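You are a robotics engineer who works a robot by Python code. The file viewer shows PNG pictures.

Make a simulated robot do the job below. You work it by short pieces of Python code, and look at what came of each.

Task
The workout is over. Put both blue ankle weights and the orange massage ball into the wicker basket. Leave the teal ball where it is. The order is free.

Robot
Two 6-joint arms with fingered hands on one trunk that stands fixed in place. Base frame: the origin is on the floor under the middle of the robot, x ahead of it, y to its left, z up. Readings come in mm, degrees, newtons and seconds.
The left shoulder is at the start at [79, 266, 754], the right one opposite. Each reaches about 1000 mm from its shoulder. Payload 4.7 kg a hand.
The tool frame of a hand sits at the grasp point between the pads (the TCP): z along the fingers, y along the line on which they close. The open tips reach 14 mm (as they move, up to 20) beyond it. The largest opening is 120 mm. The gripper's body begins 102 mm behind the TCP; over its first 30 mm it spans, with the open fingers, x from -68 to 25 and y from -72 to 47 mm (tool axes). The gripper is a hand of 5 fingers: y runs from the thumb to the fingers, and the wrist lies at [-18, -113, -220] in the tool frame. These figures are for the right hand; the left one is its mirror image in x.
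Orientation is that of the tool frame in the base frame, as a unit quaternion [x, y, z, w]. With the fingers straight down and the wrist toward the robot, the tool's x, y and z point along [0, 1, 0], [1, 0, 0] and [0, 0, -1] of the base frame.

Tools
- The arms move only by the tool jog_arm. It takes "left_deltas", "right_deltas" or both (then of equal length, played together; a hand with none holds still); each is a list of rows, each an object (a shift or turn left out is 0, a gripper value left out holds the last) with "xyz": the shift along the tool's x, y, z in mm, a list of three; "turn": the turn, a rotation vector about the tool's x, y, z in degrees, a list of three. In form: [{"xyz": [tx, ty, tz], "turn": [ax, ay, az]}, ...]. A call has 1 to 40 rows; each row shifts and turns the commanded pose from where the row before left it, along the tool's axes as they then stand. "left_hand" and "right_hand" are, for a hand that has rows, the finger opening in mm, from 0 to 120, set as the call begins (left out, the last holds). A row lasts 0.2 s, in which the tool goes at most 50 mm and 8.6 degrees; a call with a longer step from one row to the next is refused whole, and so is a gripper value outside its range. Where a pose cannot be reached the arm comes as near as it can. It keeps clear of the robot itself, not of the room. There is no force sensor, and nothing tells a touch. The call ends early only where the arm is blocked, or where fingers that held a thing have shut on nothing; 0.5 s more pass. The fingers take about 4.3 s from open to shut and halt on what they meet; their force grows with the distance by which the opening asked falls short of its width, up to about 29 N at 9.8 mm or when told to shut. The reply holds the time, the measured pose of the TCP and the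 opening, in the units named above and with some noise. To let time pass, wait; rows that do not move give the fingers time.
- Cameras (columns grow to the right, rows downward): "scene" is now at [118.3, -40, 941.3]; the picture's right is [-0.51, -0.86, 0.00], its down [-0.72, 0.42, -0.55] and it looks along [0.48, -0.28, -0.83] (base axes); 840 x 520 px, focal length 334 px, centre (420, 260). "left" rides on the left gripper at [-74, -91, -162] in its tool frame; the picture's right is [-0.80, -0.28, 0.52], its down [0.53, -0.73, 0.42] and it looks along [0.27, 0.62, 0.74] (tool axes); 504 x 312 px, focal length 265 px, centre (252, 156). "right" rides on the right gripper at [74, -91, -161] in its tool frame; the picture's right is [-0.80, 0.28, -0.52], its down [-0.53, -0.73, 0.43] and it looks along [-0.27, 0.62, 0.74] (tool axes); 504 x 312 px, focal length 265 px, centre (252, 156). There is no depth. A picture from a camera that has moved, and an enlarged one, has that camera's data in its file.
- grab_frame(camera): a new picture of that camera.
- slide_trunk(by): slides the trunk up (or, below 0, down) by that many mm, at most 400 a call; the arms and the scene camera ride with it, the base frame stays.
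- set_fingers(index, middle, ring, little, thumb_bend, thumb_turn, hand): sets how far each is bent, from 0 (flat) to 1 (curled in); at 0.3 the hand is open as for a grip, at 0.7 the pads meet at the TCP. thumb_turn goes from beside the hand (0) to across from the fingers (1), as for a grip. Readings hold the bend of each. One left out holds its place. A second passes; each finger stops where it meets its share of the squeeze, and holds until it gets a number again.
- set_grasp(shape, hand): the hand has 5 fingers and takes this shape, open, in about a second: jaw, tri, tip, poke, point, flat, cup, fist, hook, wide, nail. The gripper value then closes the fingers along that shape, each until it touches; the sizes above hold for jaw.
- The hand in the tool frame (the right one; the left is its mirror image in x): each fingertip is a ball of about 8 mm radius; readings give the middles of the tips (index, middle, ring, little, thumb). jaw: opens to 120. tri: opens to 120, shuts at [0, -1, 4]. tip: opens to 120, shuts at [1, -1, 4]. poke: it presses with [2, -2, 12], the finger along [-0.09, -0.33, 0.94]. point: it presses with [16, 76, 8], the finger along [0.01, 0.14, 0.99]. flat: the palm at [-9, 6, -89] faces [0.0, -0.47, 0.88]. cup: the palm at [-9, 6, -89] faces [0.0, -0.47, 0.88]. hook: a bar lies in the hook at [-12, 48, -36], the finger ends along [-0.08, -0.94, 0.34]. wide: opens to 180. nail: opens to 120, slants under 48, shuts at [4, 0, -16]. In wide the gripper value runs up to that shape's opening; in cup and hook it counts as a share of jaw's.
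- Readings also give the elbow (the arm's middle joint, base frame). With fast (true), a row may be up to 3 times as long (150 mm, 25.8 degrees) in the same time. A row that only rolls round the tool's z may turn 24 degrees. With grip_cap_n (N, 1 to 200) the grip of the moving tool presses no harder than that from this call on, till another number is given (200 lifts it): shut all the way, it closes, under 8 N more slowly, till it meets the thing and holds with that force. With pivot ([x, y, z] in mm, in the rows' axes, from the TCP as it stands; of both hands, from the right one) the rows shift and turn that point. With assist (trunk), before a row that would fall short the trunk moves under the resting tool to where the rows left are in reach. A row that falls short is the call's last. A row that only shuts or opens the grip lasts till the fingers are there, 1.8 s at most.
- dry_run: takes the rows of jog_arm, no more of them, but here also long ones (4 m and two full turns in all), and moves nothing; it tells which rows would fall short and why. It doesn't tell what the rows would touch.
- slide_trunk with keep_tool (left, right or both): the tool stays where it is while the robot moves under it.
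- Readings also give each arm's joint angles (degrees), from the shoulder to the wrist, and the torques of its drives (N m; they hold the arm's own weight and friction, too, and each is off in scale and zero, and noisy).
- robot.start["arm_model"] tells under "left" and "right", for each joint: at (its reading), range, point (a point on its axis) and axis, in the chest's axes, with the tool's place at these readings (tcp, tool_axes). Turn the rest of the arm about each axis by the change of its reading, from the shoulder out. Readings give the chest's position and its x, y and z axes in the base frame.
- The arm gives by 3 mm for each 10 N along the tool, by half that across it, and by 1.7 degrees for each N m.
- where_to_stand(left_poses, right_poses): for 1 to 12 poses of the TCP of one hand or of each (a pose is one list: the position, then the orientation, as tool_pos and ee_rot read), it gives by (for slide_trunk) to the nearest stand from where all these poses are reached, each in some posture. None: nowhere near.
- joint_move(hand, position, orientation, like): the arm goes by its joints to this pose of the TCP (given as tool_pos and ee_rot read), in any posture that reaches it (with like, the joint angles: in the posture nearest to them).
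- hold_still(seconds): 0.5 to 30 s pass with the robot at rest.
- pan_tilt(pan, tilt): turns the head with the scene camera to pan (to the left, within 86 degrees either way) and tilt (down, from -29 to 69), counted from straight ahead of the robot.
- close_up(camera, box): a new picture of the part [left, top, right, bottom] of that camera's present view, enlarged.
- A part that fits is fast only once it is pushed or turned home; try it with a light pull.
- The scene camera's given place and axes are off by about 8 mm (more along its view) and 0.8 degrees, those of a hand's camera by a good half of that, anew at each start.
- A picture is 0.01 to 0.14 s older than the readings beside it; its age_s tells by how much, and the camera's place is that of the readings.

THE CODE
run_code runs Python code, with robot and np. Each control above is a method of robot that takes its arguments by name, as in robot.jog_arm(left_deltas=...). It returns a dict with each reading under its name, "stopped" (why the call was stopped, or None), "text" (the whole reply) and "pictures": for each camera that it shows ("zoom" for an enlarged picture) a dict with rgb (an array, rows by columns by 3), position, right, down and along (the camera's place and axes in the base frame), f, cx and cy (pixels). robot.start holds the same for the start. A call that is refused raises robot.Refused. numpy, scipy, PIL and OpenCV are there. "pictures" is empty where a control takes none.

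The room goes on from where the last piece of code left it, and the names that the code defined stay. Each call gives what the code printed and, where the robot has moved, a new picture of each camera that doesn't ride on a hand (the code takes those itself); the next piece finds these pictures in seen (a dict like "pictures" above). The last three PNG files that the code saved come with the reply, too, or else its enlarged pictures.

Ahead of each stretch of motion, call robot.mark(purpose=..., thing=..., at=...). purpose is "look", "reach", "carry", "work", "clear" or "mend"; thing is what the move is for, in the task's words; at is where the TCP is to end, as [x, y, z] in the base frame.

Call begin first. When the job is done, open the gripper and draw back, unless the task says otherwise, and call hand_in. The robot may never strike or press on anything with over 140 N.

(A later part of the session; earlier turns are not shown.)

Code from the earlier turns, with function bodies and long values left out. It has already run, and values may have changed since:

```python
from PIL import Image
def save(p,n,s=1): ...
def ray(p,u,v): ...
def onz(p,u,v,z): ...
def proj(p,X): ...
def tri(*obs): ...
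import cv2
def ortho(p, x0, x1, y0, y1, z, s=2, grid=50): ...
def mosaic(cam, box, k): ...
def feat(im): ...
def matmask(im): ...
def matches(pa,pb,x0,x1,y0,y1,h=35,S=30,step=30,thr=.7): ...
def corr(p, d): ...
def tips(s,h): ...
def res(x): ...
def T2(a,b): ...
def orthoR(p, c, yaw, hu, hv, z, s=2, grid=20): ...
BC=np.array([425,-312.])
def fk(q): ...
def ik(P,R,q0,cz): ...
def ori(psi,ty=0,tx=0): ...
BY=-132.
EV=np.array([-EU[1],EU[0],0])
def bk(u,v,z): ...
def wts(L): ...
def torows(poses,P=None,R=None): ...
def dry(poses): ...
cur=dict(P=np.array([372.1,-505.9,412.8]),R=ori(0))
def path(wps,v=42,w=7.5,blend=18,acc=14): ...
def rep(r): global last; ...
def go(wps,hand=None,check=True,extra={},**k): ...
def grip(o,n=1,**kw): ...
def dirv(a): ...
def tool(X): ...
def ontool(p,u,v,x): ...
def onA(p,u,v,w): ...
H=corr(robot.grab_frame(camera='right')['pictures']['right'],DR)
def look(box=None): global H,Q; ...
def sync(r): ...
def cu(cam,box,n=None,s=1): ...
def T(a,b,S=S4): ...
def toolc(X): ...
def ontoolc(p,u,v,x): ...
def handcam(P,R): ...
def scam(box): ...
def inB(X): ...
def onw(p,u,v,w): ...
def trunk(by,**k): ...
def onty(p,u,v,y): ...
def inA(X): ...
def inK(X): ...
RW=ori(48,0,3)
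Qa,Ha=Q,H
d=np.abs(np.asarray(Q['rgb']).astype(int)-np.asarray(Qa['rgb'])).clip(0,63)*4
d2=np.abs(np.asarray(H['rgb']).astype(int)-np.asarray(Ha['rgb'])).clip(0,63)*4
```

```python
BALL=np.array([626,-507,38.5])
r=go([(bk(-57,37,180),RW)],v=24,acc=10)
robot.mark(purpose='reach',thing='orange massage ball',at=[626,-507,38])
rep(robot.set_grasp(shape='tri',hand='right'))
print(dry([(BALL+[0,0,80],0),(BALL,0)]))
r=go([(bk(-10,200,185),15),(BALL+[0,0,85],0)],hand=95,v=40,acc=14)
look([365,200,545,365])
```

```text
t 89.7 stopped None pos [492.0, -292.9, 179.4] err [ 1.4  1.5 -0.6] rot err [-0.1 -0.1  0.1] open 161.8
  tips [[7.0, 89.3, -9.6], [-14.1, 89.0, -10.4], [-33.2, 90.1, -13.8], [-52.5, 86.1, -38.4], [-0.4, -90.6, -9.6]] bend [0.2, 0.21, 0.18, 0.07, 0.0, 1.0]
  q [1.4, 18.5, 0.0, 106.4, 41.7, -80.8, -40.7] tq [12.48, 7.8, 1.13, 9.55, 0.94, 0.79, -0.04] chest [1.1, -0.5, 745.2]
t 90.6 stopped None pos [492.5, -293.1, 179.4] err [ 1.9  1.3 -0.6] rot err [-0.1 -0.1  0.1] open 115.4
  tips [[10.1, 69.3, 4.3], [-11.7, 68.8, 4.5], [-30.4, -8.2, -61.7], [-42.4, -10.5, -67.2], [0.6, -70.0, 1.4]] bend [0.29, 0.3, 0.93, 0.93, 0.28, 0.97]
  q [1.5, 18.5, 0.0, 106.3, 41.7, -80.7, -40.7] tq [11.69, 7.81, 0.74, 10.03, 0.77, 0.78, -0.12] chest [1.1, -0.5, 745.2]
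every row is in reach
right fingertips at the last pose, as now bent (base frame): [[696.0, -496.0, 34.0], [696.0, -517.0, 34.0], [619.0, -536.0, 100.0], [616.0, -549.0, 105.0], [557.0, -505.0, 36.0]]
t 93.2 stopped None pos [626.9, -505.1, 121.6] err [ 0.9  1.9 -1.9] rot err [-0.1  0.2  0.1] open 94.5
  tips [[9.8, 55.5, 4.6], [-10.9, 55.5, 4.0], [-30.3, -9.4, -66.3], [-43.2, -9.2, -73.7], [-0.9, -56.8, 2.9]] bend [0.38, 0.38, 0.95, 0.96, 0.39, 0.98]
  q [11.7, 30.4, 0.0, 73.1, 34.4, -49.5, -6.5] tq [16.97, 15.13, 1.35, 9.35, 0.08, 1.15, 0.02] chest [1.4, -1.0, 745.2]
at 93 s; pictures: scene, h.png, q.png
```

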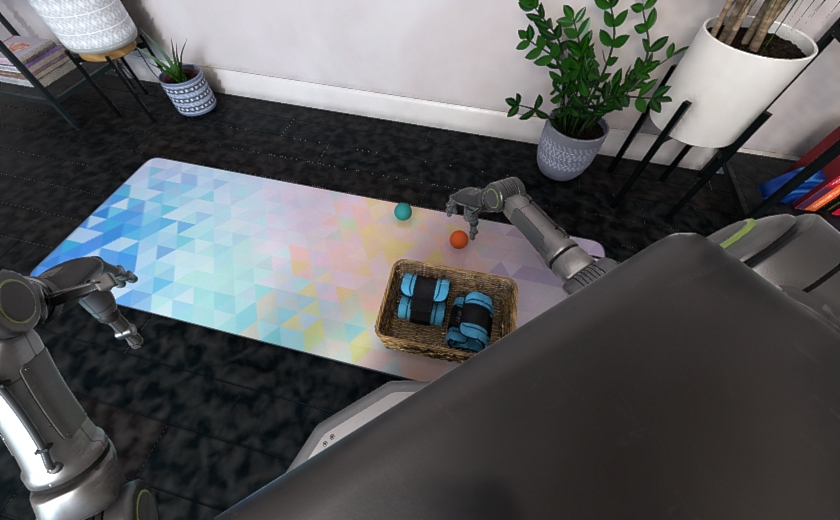

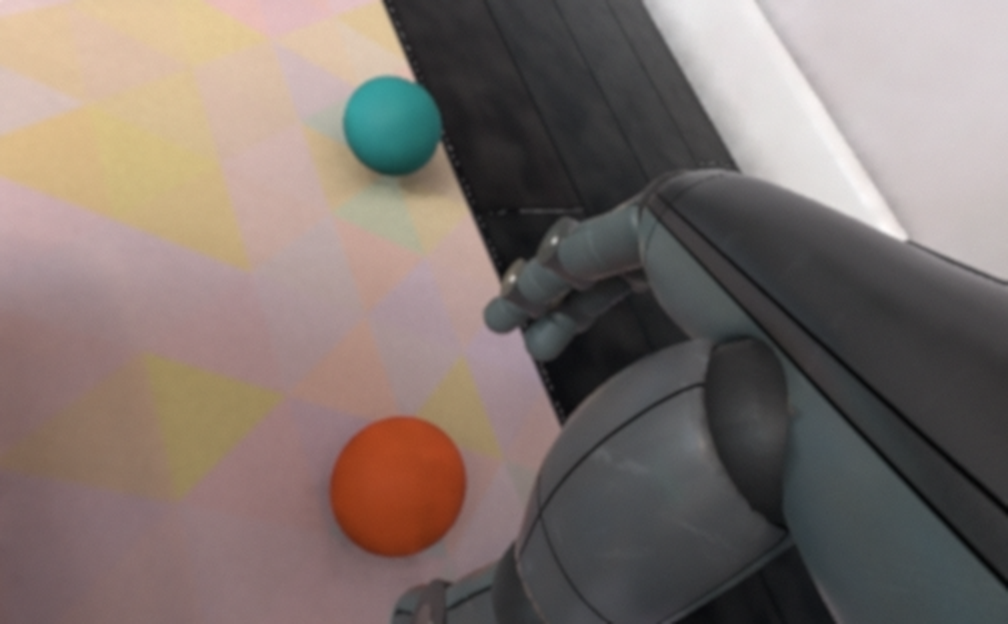

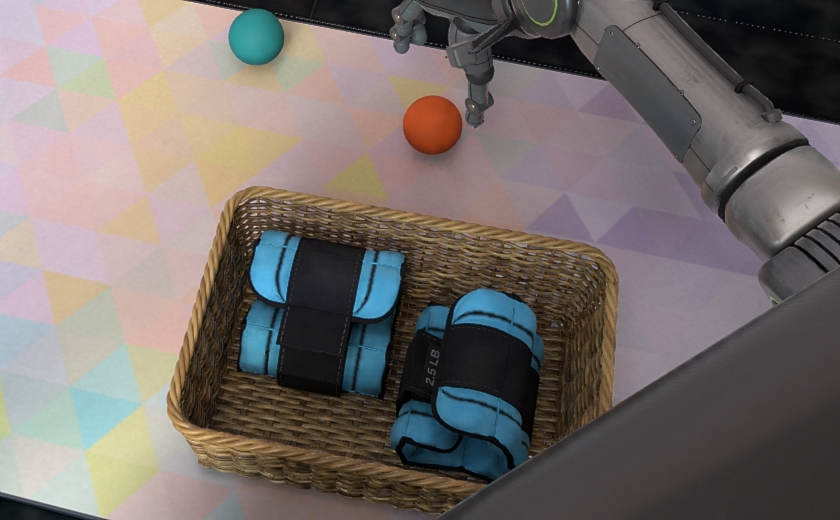

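```python
Xb,e=tri((Q,432.5,125),(H,398.5/2,486/2));Xh=onz(H,398.5/2,486/2,38.5);print(Xb,e,Xh)
QK=Q
Image.fromarray(np.hstack([orthoR(Q,BC,BY,220,170,z) for z in (138,20)])).save('o.png')
T_=Xh-[1,1.5,0]
assert np.linalg.norm(T_-BALL)<10
T_[2]=41
r=go([(T_,0)],v=28,acc=12)
if r and not r['stopped']:
    grip(0,n=4,grip_cap_n=12)
look([410,190,530,270])
```

```text
[ 626.3 -507.5   35.5] [1.0, 1.0] [ 624.6 -507.3   38.5]
t 94.5 stopped None pos [625.7, -507.8, 41.2] err [2.1 1.  0.2] rot err [-0.1  0.2  0.1] open 94.5
  tips [[9.8, 55.5, 4.6], [-10.9, 55.5, 4.0], [-30.3, -9.4, -66.3], [-43.2, -9.2, -73.7], [-0.9, -56.8, 2.9]] bend [0.38, 0.38, 0.95, 0.96, 0.39, 0.98]
  q [14.8, 26.6, 0.0, 55.2, 39.3, -36.8, -18.3] tq [17.96, 15.18, 1.05, 9.16, 0.2, 1.18, 0.07] chest [1.5, -0.9, 745.2]
t 97.3 stopped None pos [625.9, -507.9, 40.7] err [ 2.3  0.9 -0.3] rot err [-0.2  0.2  0.1] open 57.8
  tips [[10.0, 39.3, 5.0], [-9.6, 39.4, 4.0], [-29.5, -7.1, -74.8], [-42.3, -8.0, -81.8], [0.0, -37.6, 3.1]] bend [0.5, 0.5, 1.0, 1.0, 0.52, 1.0]
  q [14.9, 26.5, 0.0, 55.1, 39.1, -36.7, -18.2] tq [17.98, 14.78, 1.28, 8.91, 0.26, 0.93, 0.03] chest [1.4, -0.9, 745.2]
at 97 s; pictures: scene, o.png, h.png, q.png
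```

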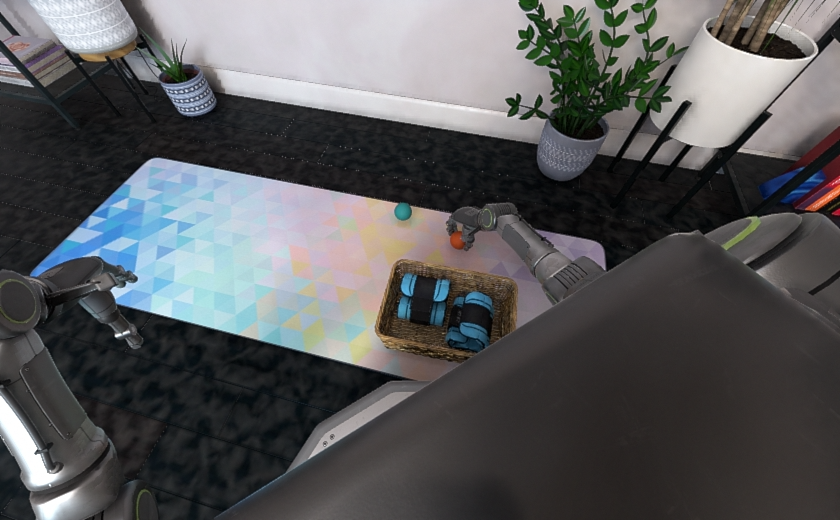

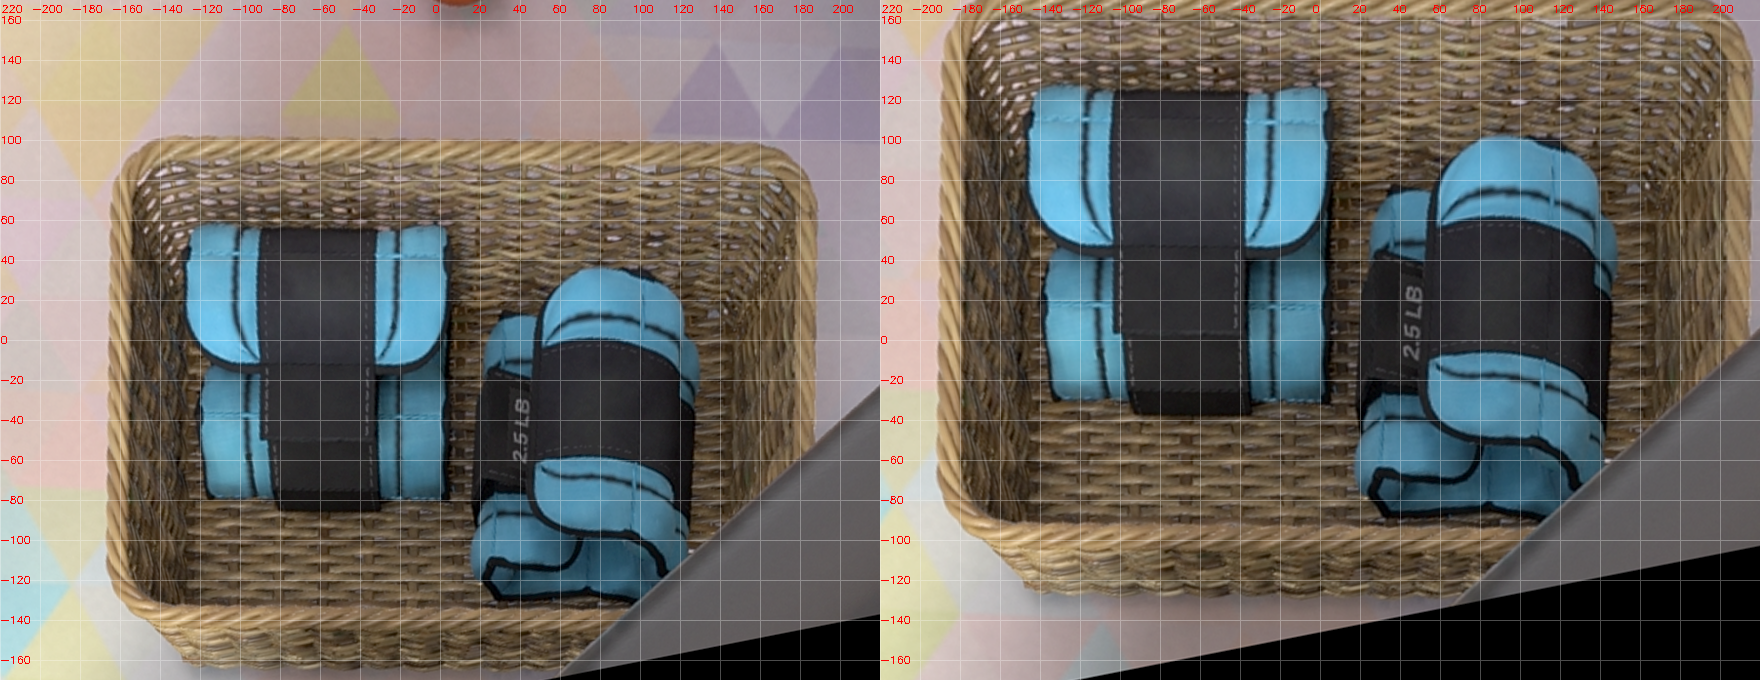

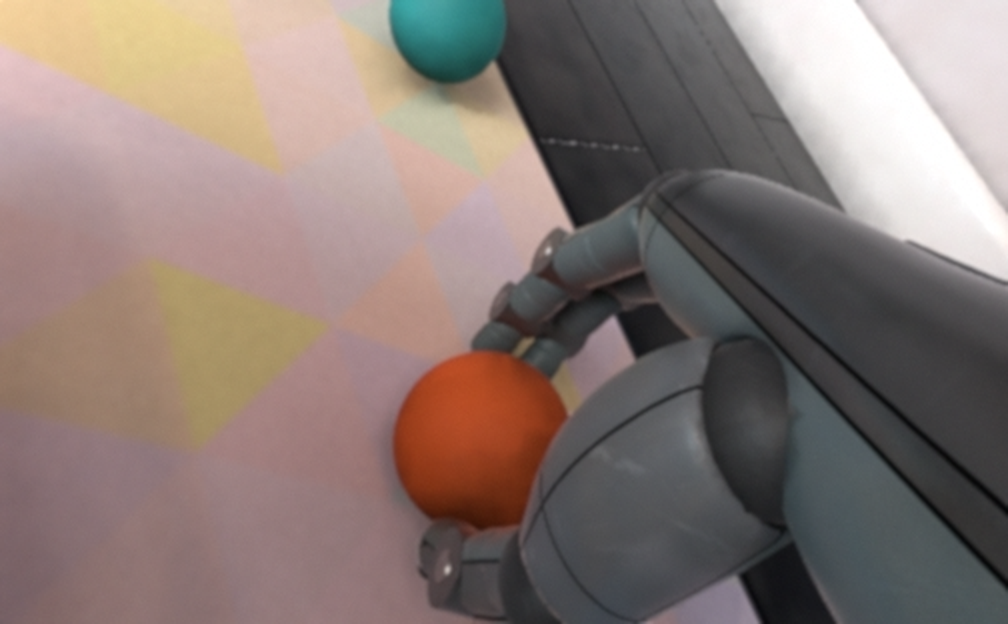

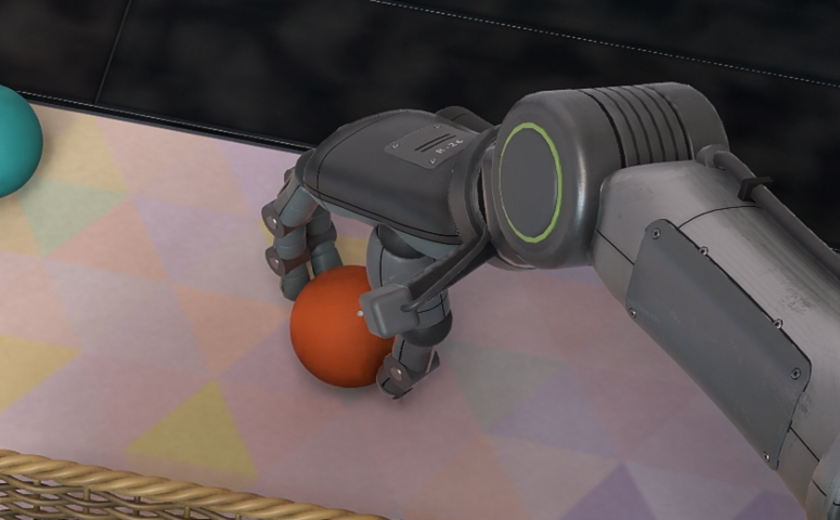

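```python
D_=bk(-65,-82,51)
robot.mark(purpose='carry',thing='orange massage ball',at=[float(a) for a in D_])
r=go([(T_*[1,1,0]-25*EV+[0,0,205],5),(bk(-65,-80,205),48),(D_,48)],v=36,acc=8,blend=22)
look([365,240,525,365])
```

```text
NOT MOVED right hand would fall short: row 20, 21, 22, 23 (row 20: the arm would meet the robot's body; short by 13.0 mm and 0.0 degrees; the last pose is in reach with the trunk moved by 50.0 mm; with assist the robot looks for a place from which the rows are in reach)
right fingertips at the last pose, as now bent (base frame): [[427.0, -172.0, 45.0], [442.0, -185.0, 46.0], [425.0, -232.0, 125.0], [435.0, -242.0, 132.0], [383.0, -235.0, 47.0]]
at 97 s; pictures: scene, h.png, q.png
```

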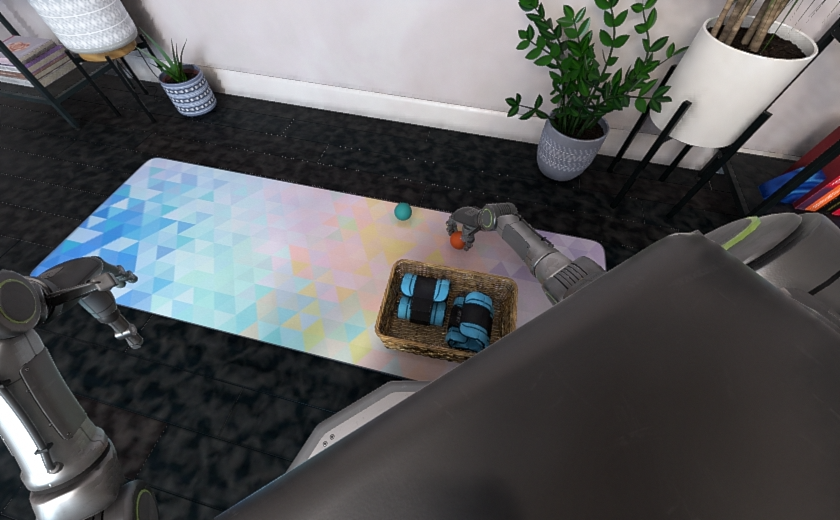

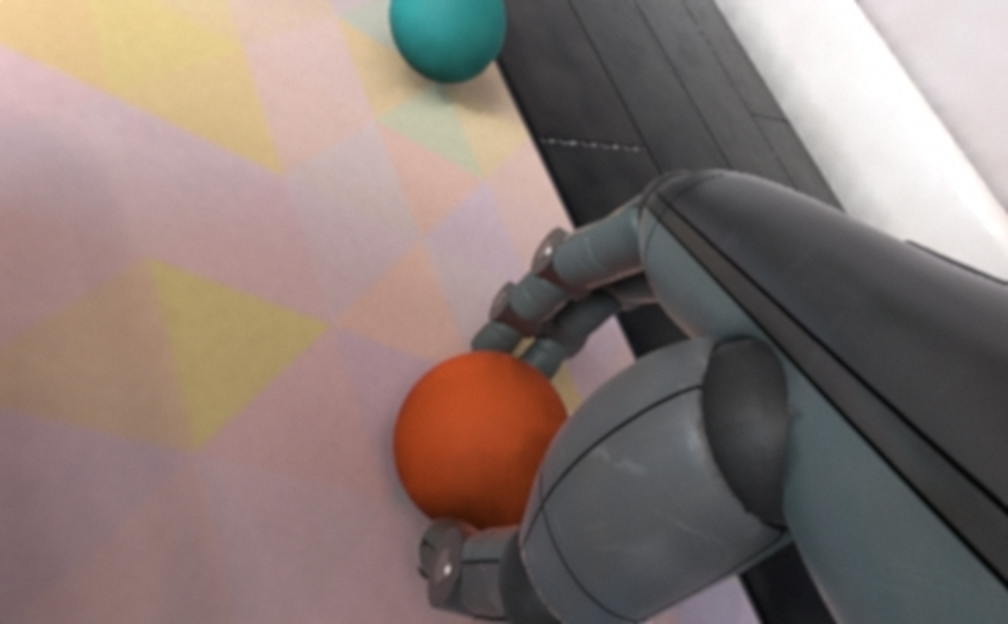

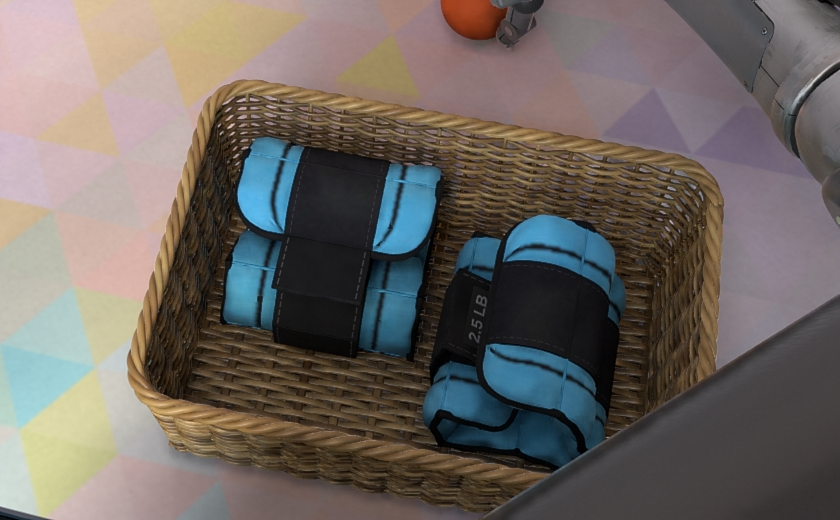

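```python
trunk(80)
r=go([(T_*[1,1,0]-25*EV+[0,0,205],5),(bk(-65,-80,205),48),(D_,48)],v=36,acc=8,blend=22)
look([365,240,525,375])
```

```text
t 98.8 stopped None pos [624.3, -506.7, 119.5] err [ 0.7  2.1 -1.5] rot err [-0.2  0.2  0.1] open 58.0
  tips [[10.0, 39.3, 5.0], [-9.6, 39.4, 4.0], [-29.3, -5.5, -77.7], [-43.4, -8.0, -84.0], [0.0, -37.6, 3.1]] bend [0.5, 0.5, 1.0, 1.0, 0.52, 1.0]
  q [14.8, 26.5, 0.0, 55.1, 39.2, -36.6, -18.3] tq [18.27, 15.91, 0.7, 9.89, 0.34, 1.09, 0.07] chest [3.5, -0.4, 824.8]
  left [593.2, 265.0, 477.1] [272.0, 343.5, 451.6]
t 103.6 stopped None pos [406.6, -206.0, 50.3] err [-1.   2.8 -0.7] rot err [-0.5 -0.6 -0.1] open 57.9
  tips [[10.0, 39.3, 5.0], [-9.6, 39.4, 4.0], [-29.3, -5.5, -77.7], [-43.4, -8.0, -84.0], [-0.5, -36.6, 4.1]] bend [0.5, 0.5, 1.0, 1.0, 0.52, 1.0]
  q [-8.2, 2.6, 0.0, 80.7, 38.8, -52.7, -68.3] tq [9.15, 1.5, 0.83, 9.88, 1.05, 0.67, 0.04] chest [0.4, -1.1, 824.7]
at 104 s; pictures: scene, h.png, q.png
```

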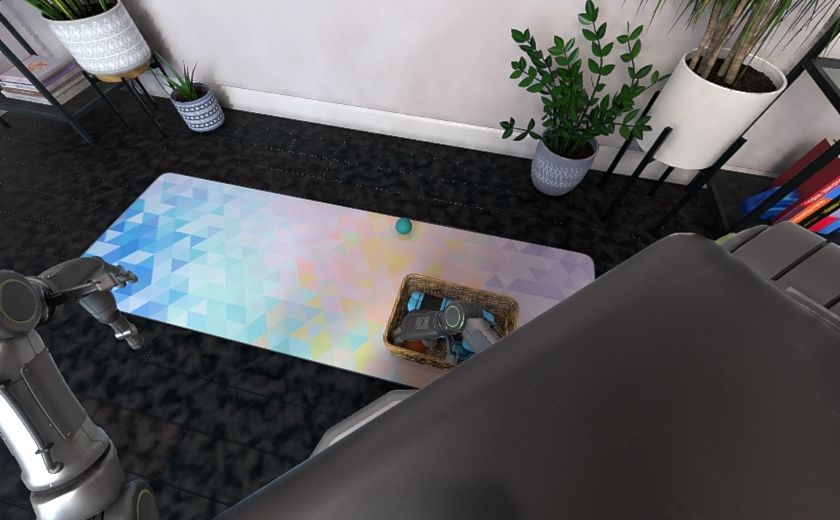

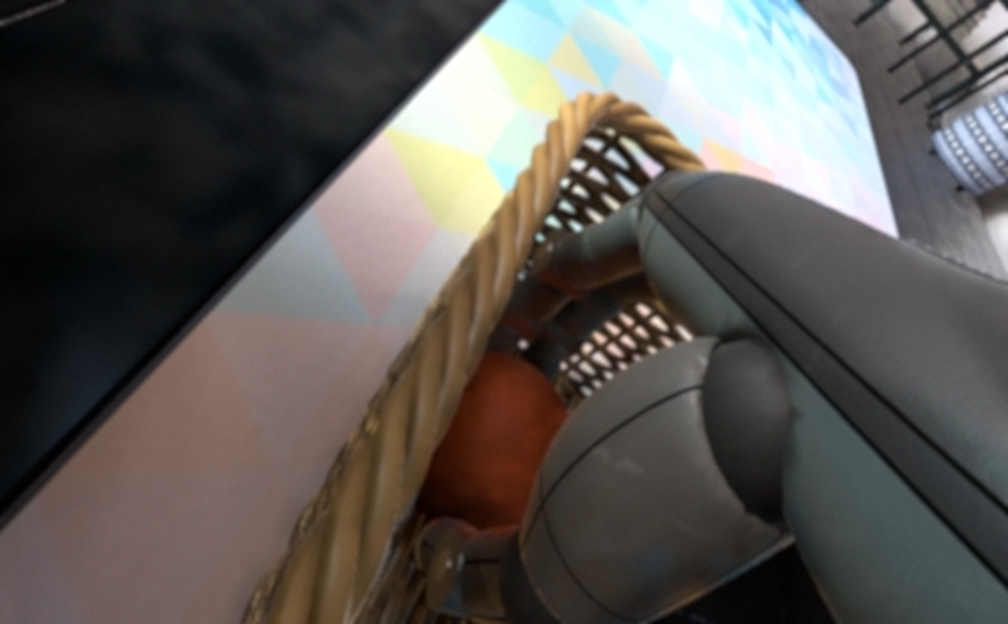

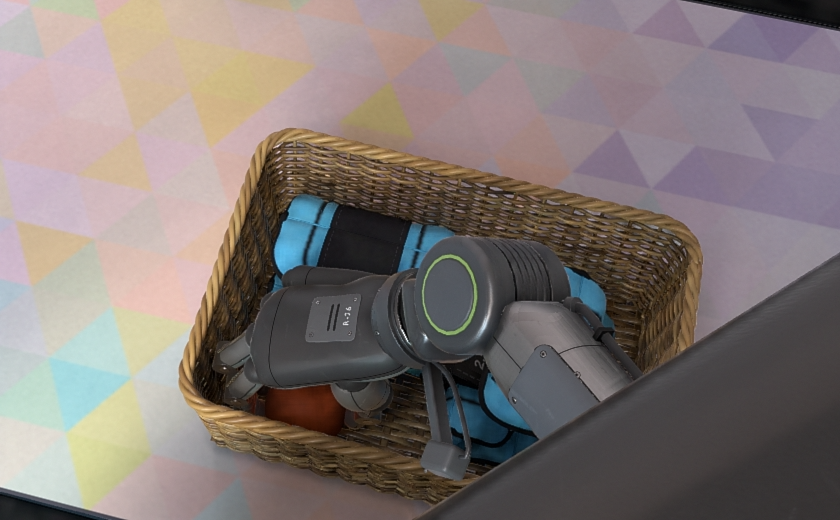

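```python
Qa=Q
look([365,240,525,375])
Image.fromarray(np.hstack([orthoR(p,BC,BY,240,190,138) for p in (Qa,Q)])).save('o.png')
```

```text
at 107 s; pictures: h.png, q.png, o.png
```

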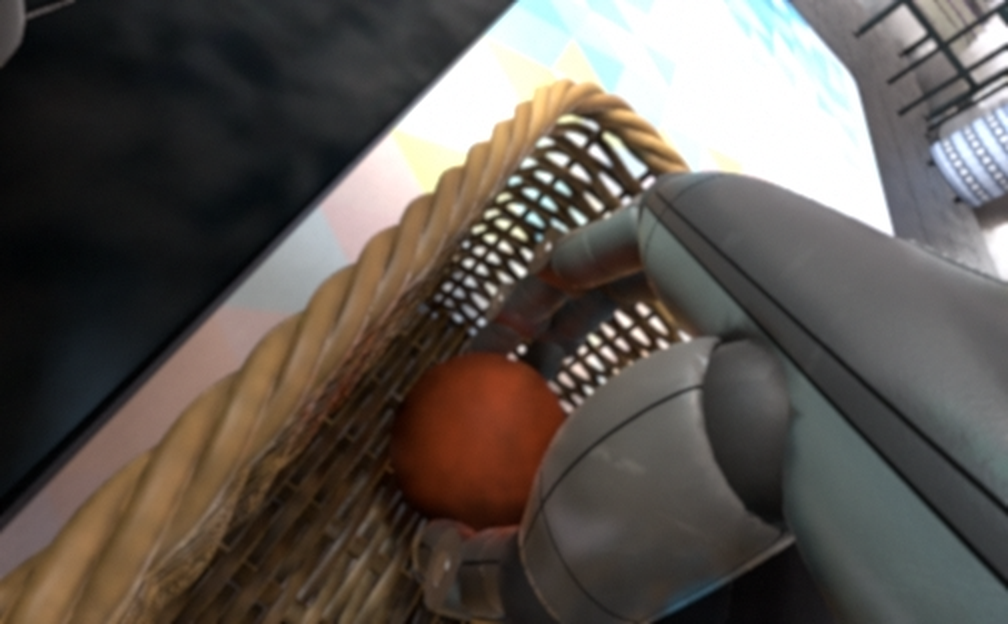

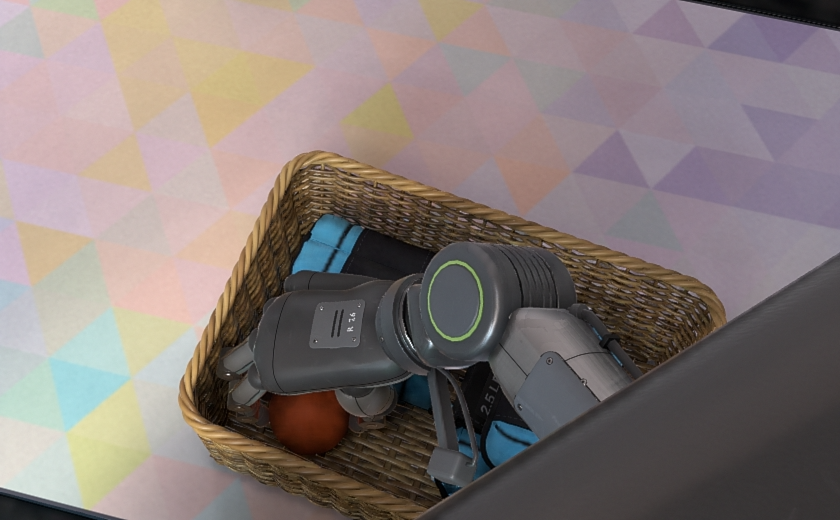

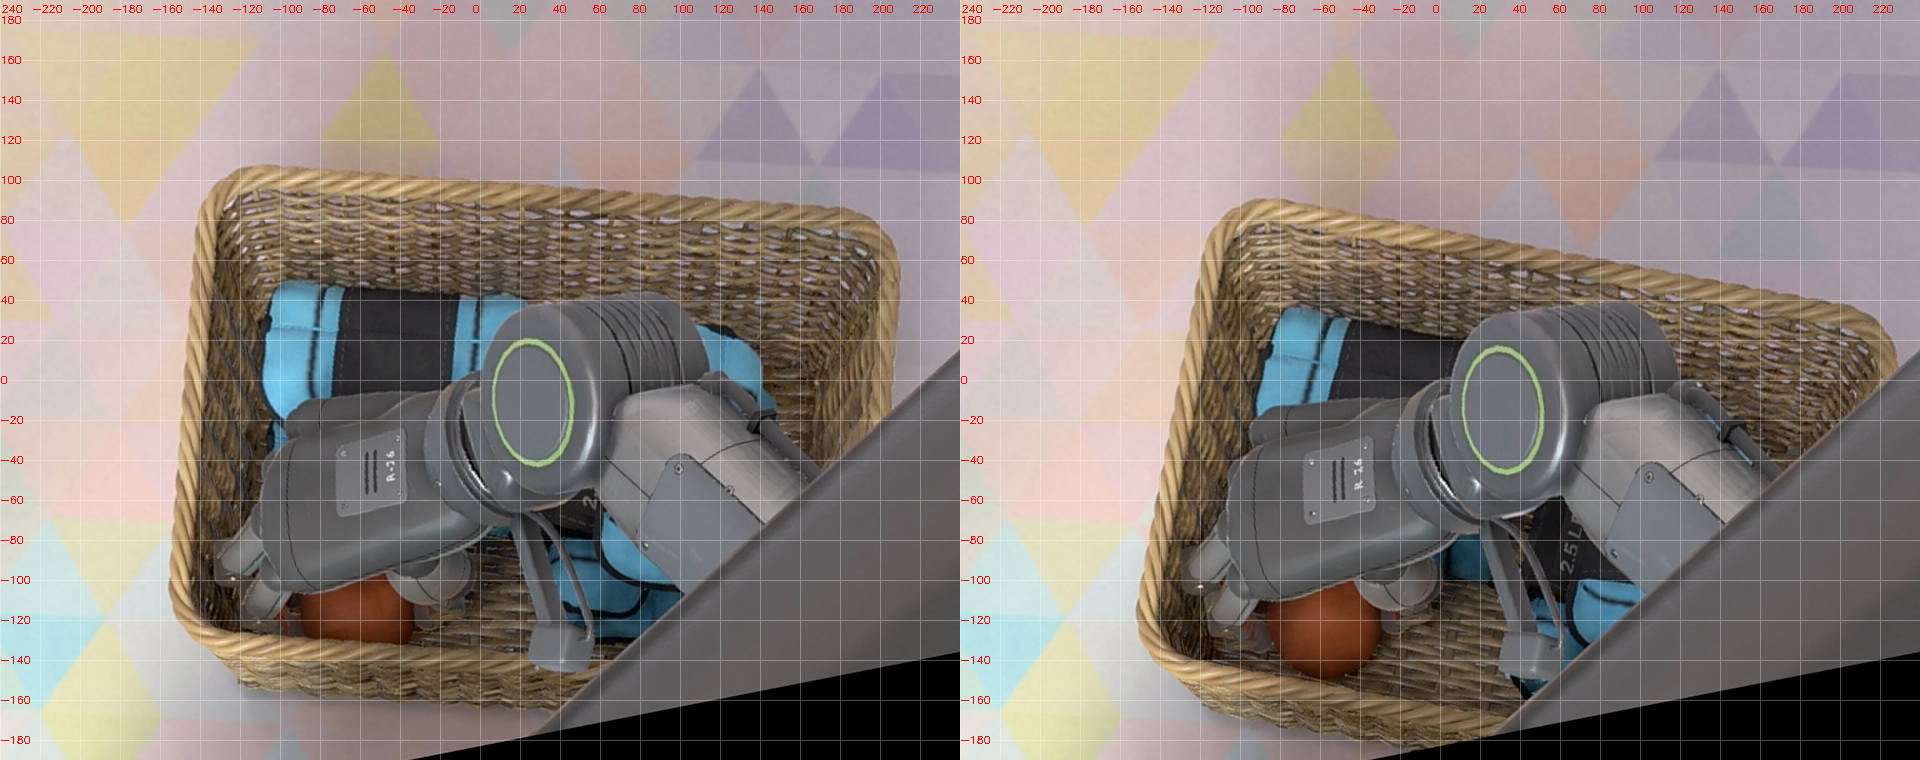

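```python
U_=bk(-60,-92,230)
robot.mark(purpose='clear',thing='orange massage ball',at=[float(a) for a in U_])
ps=[(D_-3*EV,ori(48)),(D_-7*EV,ori(48))]
P_save=dict(cur);cur['P']=ps[-1][0]
ps+=path([(U_,48)],v=42,acc=14);cur.update(P_save)
r=robot.jog_arm(right_deltas=torows(ps),right_hand=80);cur['P'],cur['R']=ps[-1];rep(r)
look([365,240,545,385]);Qa=Q
```

```text
t 109.5 stopped None pos [397.4, -204.8, 229.6] err [ 0.6  1.1 -0.4] rot err [-0.1 -0.1 -0.1] open 81.7
  tips [[10.8, 48.4, 5.4], [-10.8, 48.9, 4.5], [-30.6, -7.9, -65.6], [-42.5, -9.3, -72.6], [0.1, -50.2, 4.2]] bend [0.43, 0.43, 0.95, 0.96, 0.42, 0.99]
  q [-12.3, 2.8, 0.0, 116.0, 31.4, -79.6, -49.5] tq [6.03, 0.8, 1.32, 10.77, 1.09, 0.62, 0.03] chest [0.5, -1.1, 824.8]
at 109 s; pictures: scene, h.png, q.png
```

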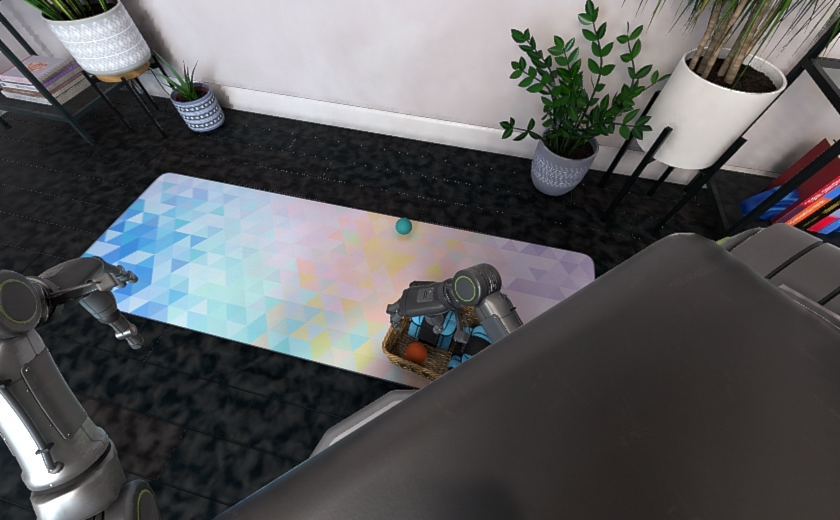

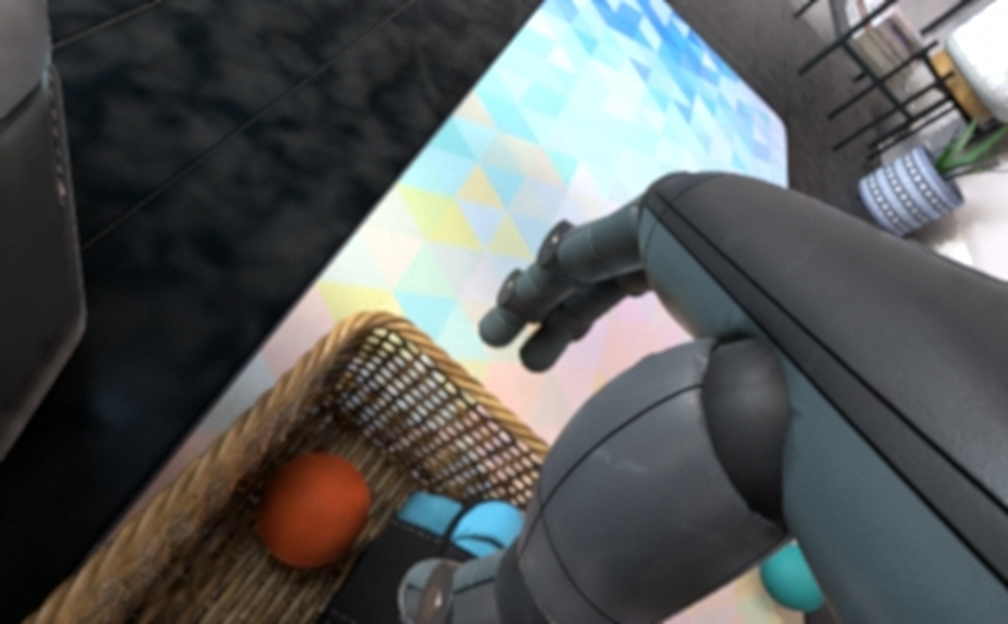

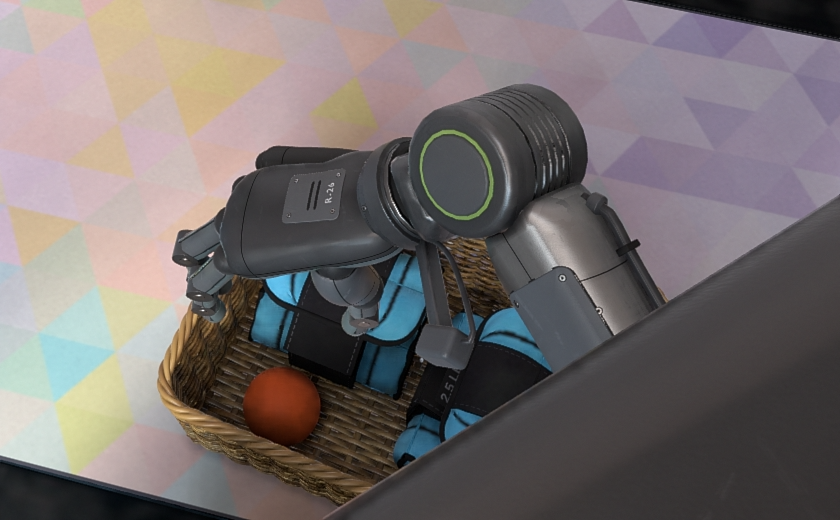

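```python
look([365,240,545,385])
Image.fromarray(np.hstack([orthoR(p,BC,BY,260,220,138,s=1.7) for p in (Qa,Q)])).save('o.png')
```

```text
at 109 s; pictures: h.png, q.png, o.png
```

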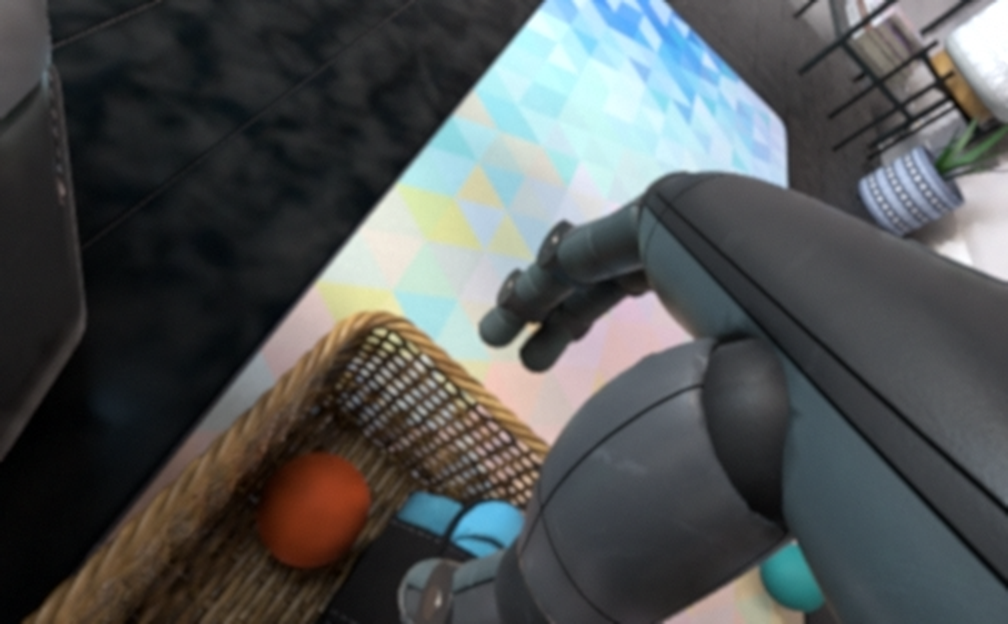

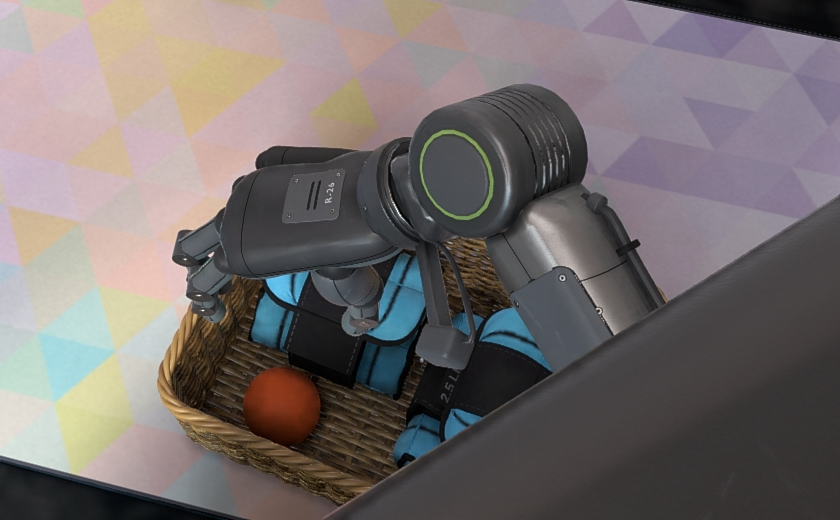

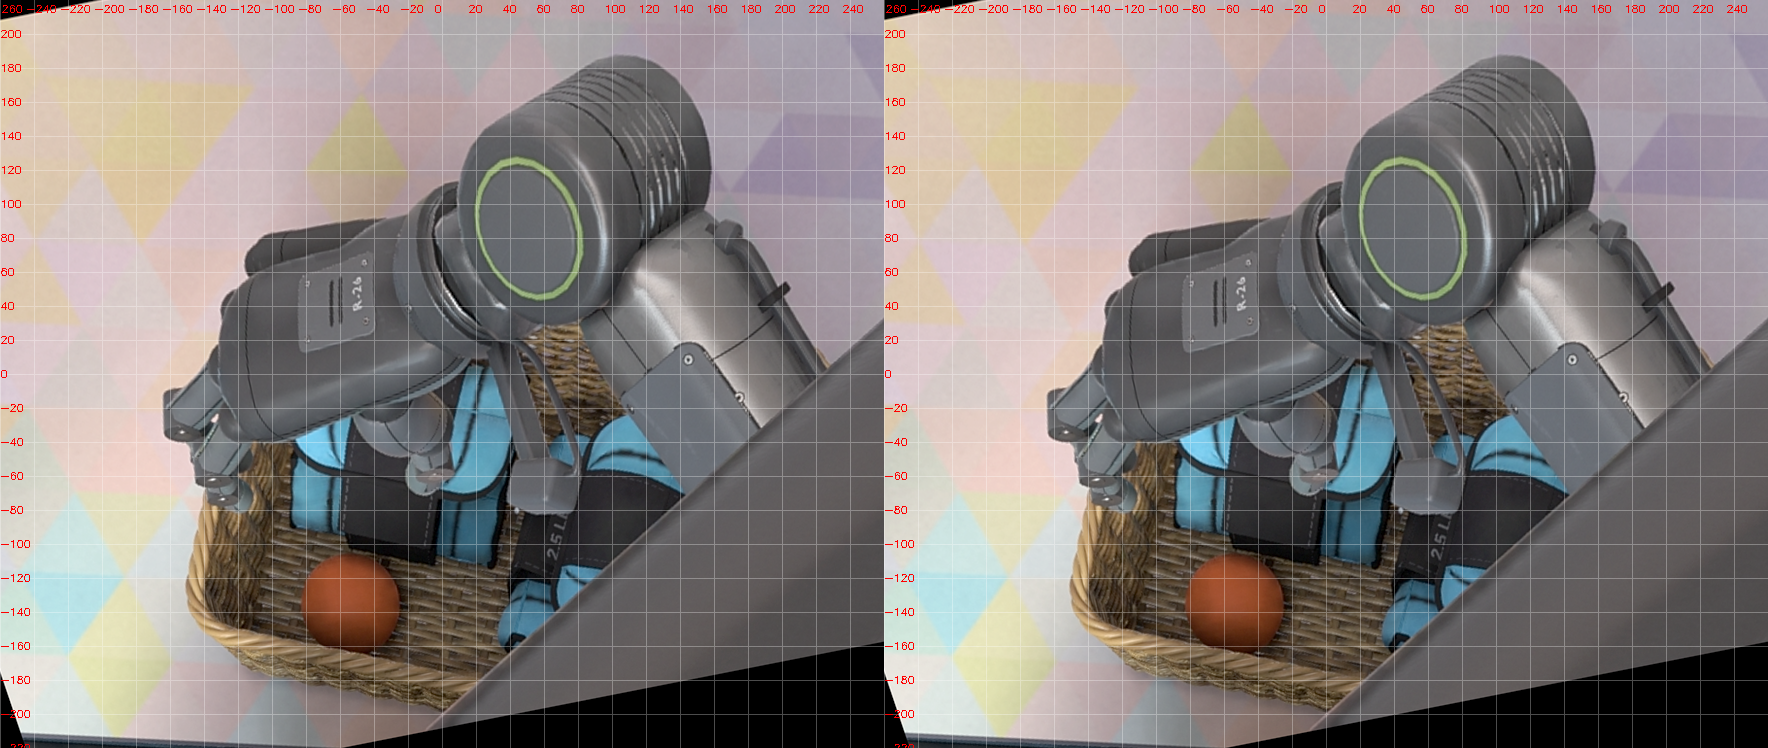

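```python
KP=np.array([41,-66.]);KA=-11.7
def kl(u,v,z):
    c,s=np.cos(np.radians(KA)),np.sin(np.radians(KA));return bk(KP[0]+c*u-s*v,KP[1]+s*u+c*v,z)
def overlay(p,n,s=1):
    im=cv2.resize(np.asarray(p['rgb']).astype('uint8'),None,fx=s,fy=s,interpolation=cv2.INTER_CUBIC)
    pts_=[(cu_+28*np.cos(a),cv_+28*np.sin(a)) for (cu_,cv_,a0) in ((145,89,0),(-141,89,90),(-141,-88,180),(145,-88,270)) for a in np.radians(np.linspace(a0,a0+90,6))]
    for f,col in ((kl,(255,0,0)),(bk,(0,255,0))):
        cv2.polylines(im,[np.array([proj(p,f(u,v,138))*s for u,v in pts_]).astype('i4')],True,col,1)
    Image.fromarray(im).save(n)
GR=kl(-15,116,126);print(GR,bk(-15,116,126))
print(dry([(GR+[0,0,55],-42+KA),(GR,-42+KA),(bk(-15,116,126),-42)]))
robot.mark(purpose='mend',thing='wicker basket',at=[float(a) for a in GR])
r=go([(GR+[0,0,55],-42+KA)],hand=48,v=40,w=8.3,acc=16)
look([365,240,545,385]);overlay(Q,'q.png');overlay(H,'h.png',2)
```

```text
[ 429.3 -382.9  126. ] [ 521.2 -378.5  126. ]
every row is in reach
right fingertips at the last pose, as now bent (base frame): [[564.0, -401.0, 120.0], [551.0, -418.0, 120.0], [496.0, -394.0, 191.0], [485.0, -402.0, 198.0], [485.0, -343.0, 121.0]]
t 112.9 stopped None pos [429.9, -381.0, 180.4] err [ 0.6  1.9 -0.6] rot err [-0.   0.1 -0.1] open 48.6
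  tips [[9.3, 31.9, 4.7], [-11.3, 32.3, 3.5], [-28.9, -9.3, -66.1], [-44.5, -9.6, -74.2], [-0.3, -33.8, 2.9]] bend [0.54, 0.54, 0.95, 0.96, 0.53, 1.0]
  q [-10.9, 2.6, 0.0, 106.4, -26.3, -72.7, 54.3] tq [6.83, 2.48, 1.32, 10.35, -1.0, 0.7, 0.05] chest [0.6, -1.3, 824.8]
at 113 s; pictures: scene, q.png, h.png
```

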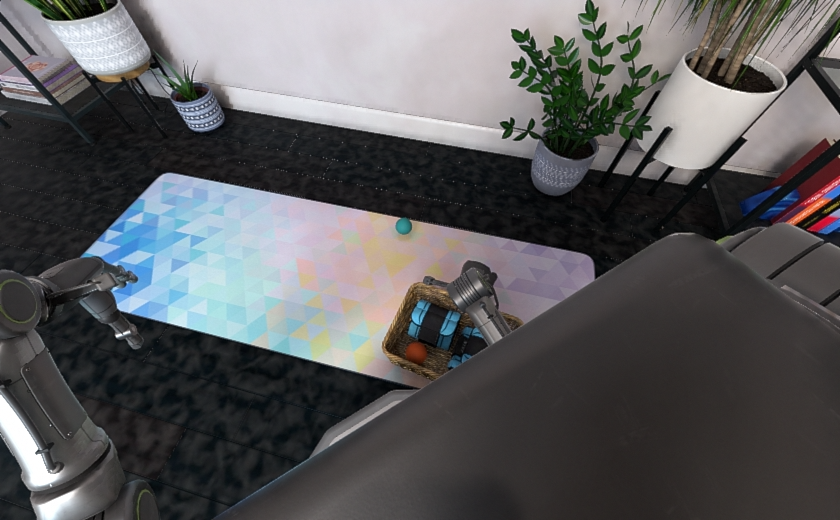

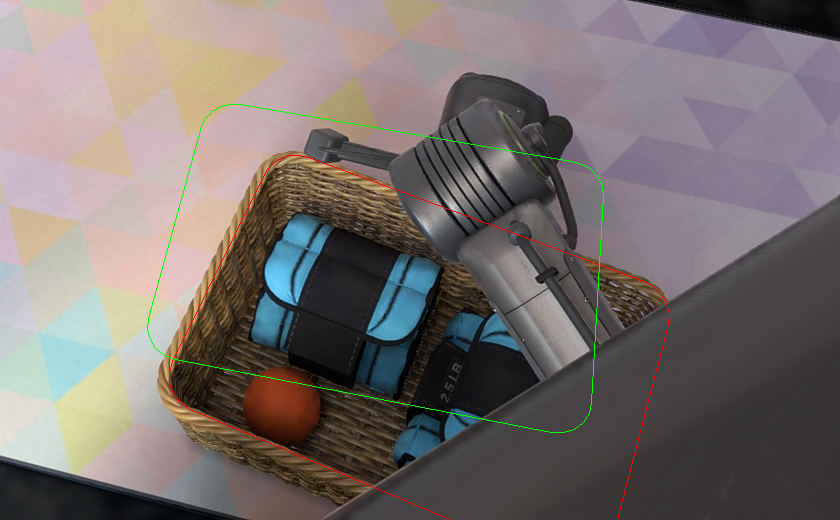

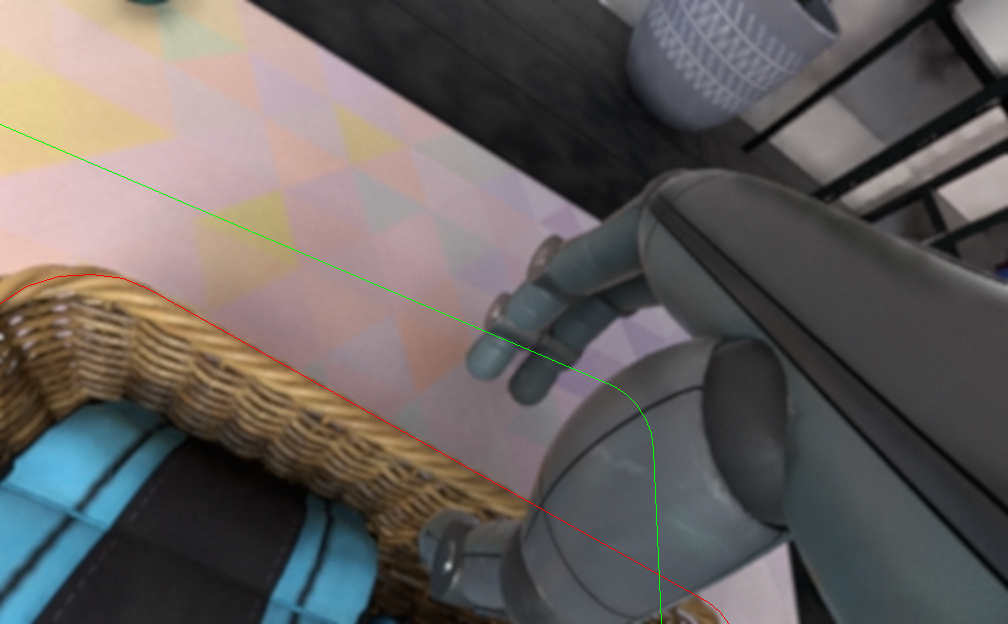

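```python
def inL(X):
    a=inK(X);d=a[:2]-KP;c,s=np.cos(np.radians(KA)),np.sin(np.radians(KA));return np.array([c*d[0]+s*d[1],-s*d[0]+c*d[1],a[2]])
Qz=cu('scene',[405,285,495,345],'a.png',2);Hz=cu('right',[100,200,280,312],'b.png',2)
for n,a,b in [('seam strap R',(393,269),(272,598)),('seam strap L',(327,243),(112,527)),('seam dash L',(313,240),(75,514))]:
    X,e=tri((Q,*a),(H,b[0]/2,b[1]/2));print(n,inL(X),e)
print('rim',[inL(onz(H,u/2,v/2,138)) for u,v in[(200,332),(350,412),(480,485)]],inL(onz(Q,375,187,138)),inL(onz(Q,620,272,138)))
print('A corner',inL(onz(Q,438,278,110)))
```

```text
seam strap R [-45.3  50.8 127. ] [4.8, 4.8]
seam strap L [-99.9  47.8 140.9] [2.8, 2.8]
seam dash L [-110.8   47.   139.3] [2.1, 2.1]
rim [array([-119.1,  112.3,  138. ]), array([-57.9, 113.4, 138. ]), array([  5.4, 113. , 138. ])] [-79.7 112.4 138. ] [127.3 117.1 138. ]
A corner [ -6.1  68.5 110. ]
at 113 s; pictures: a.png, b.png
```

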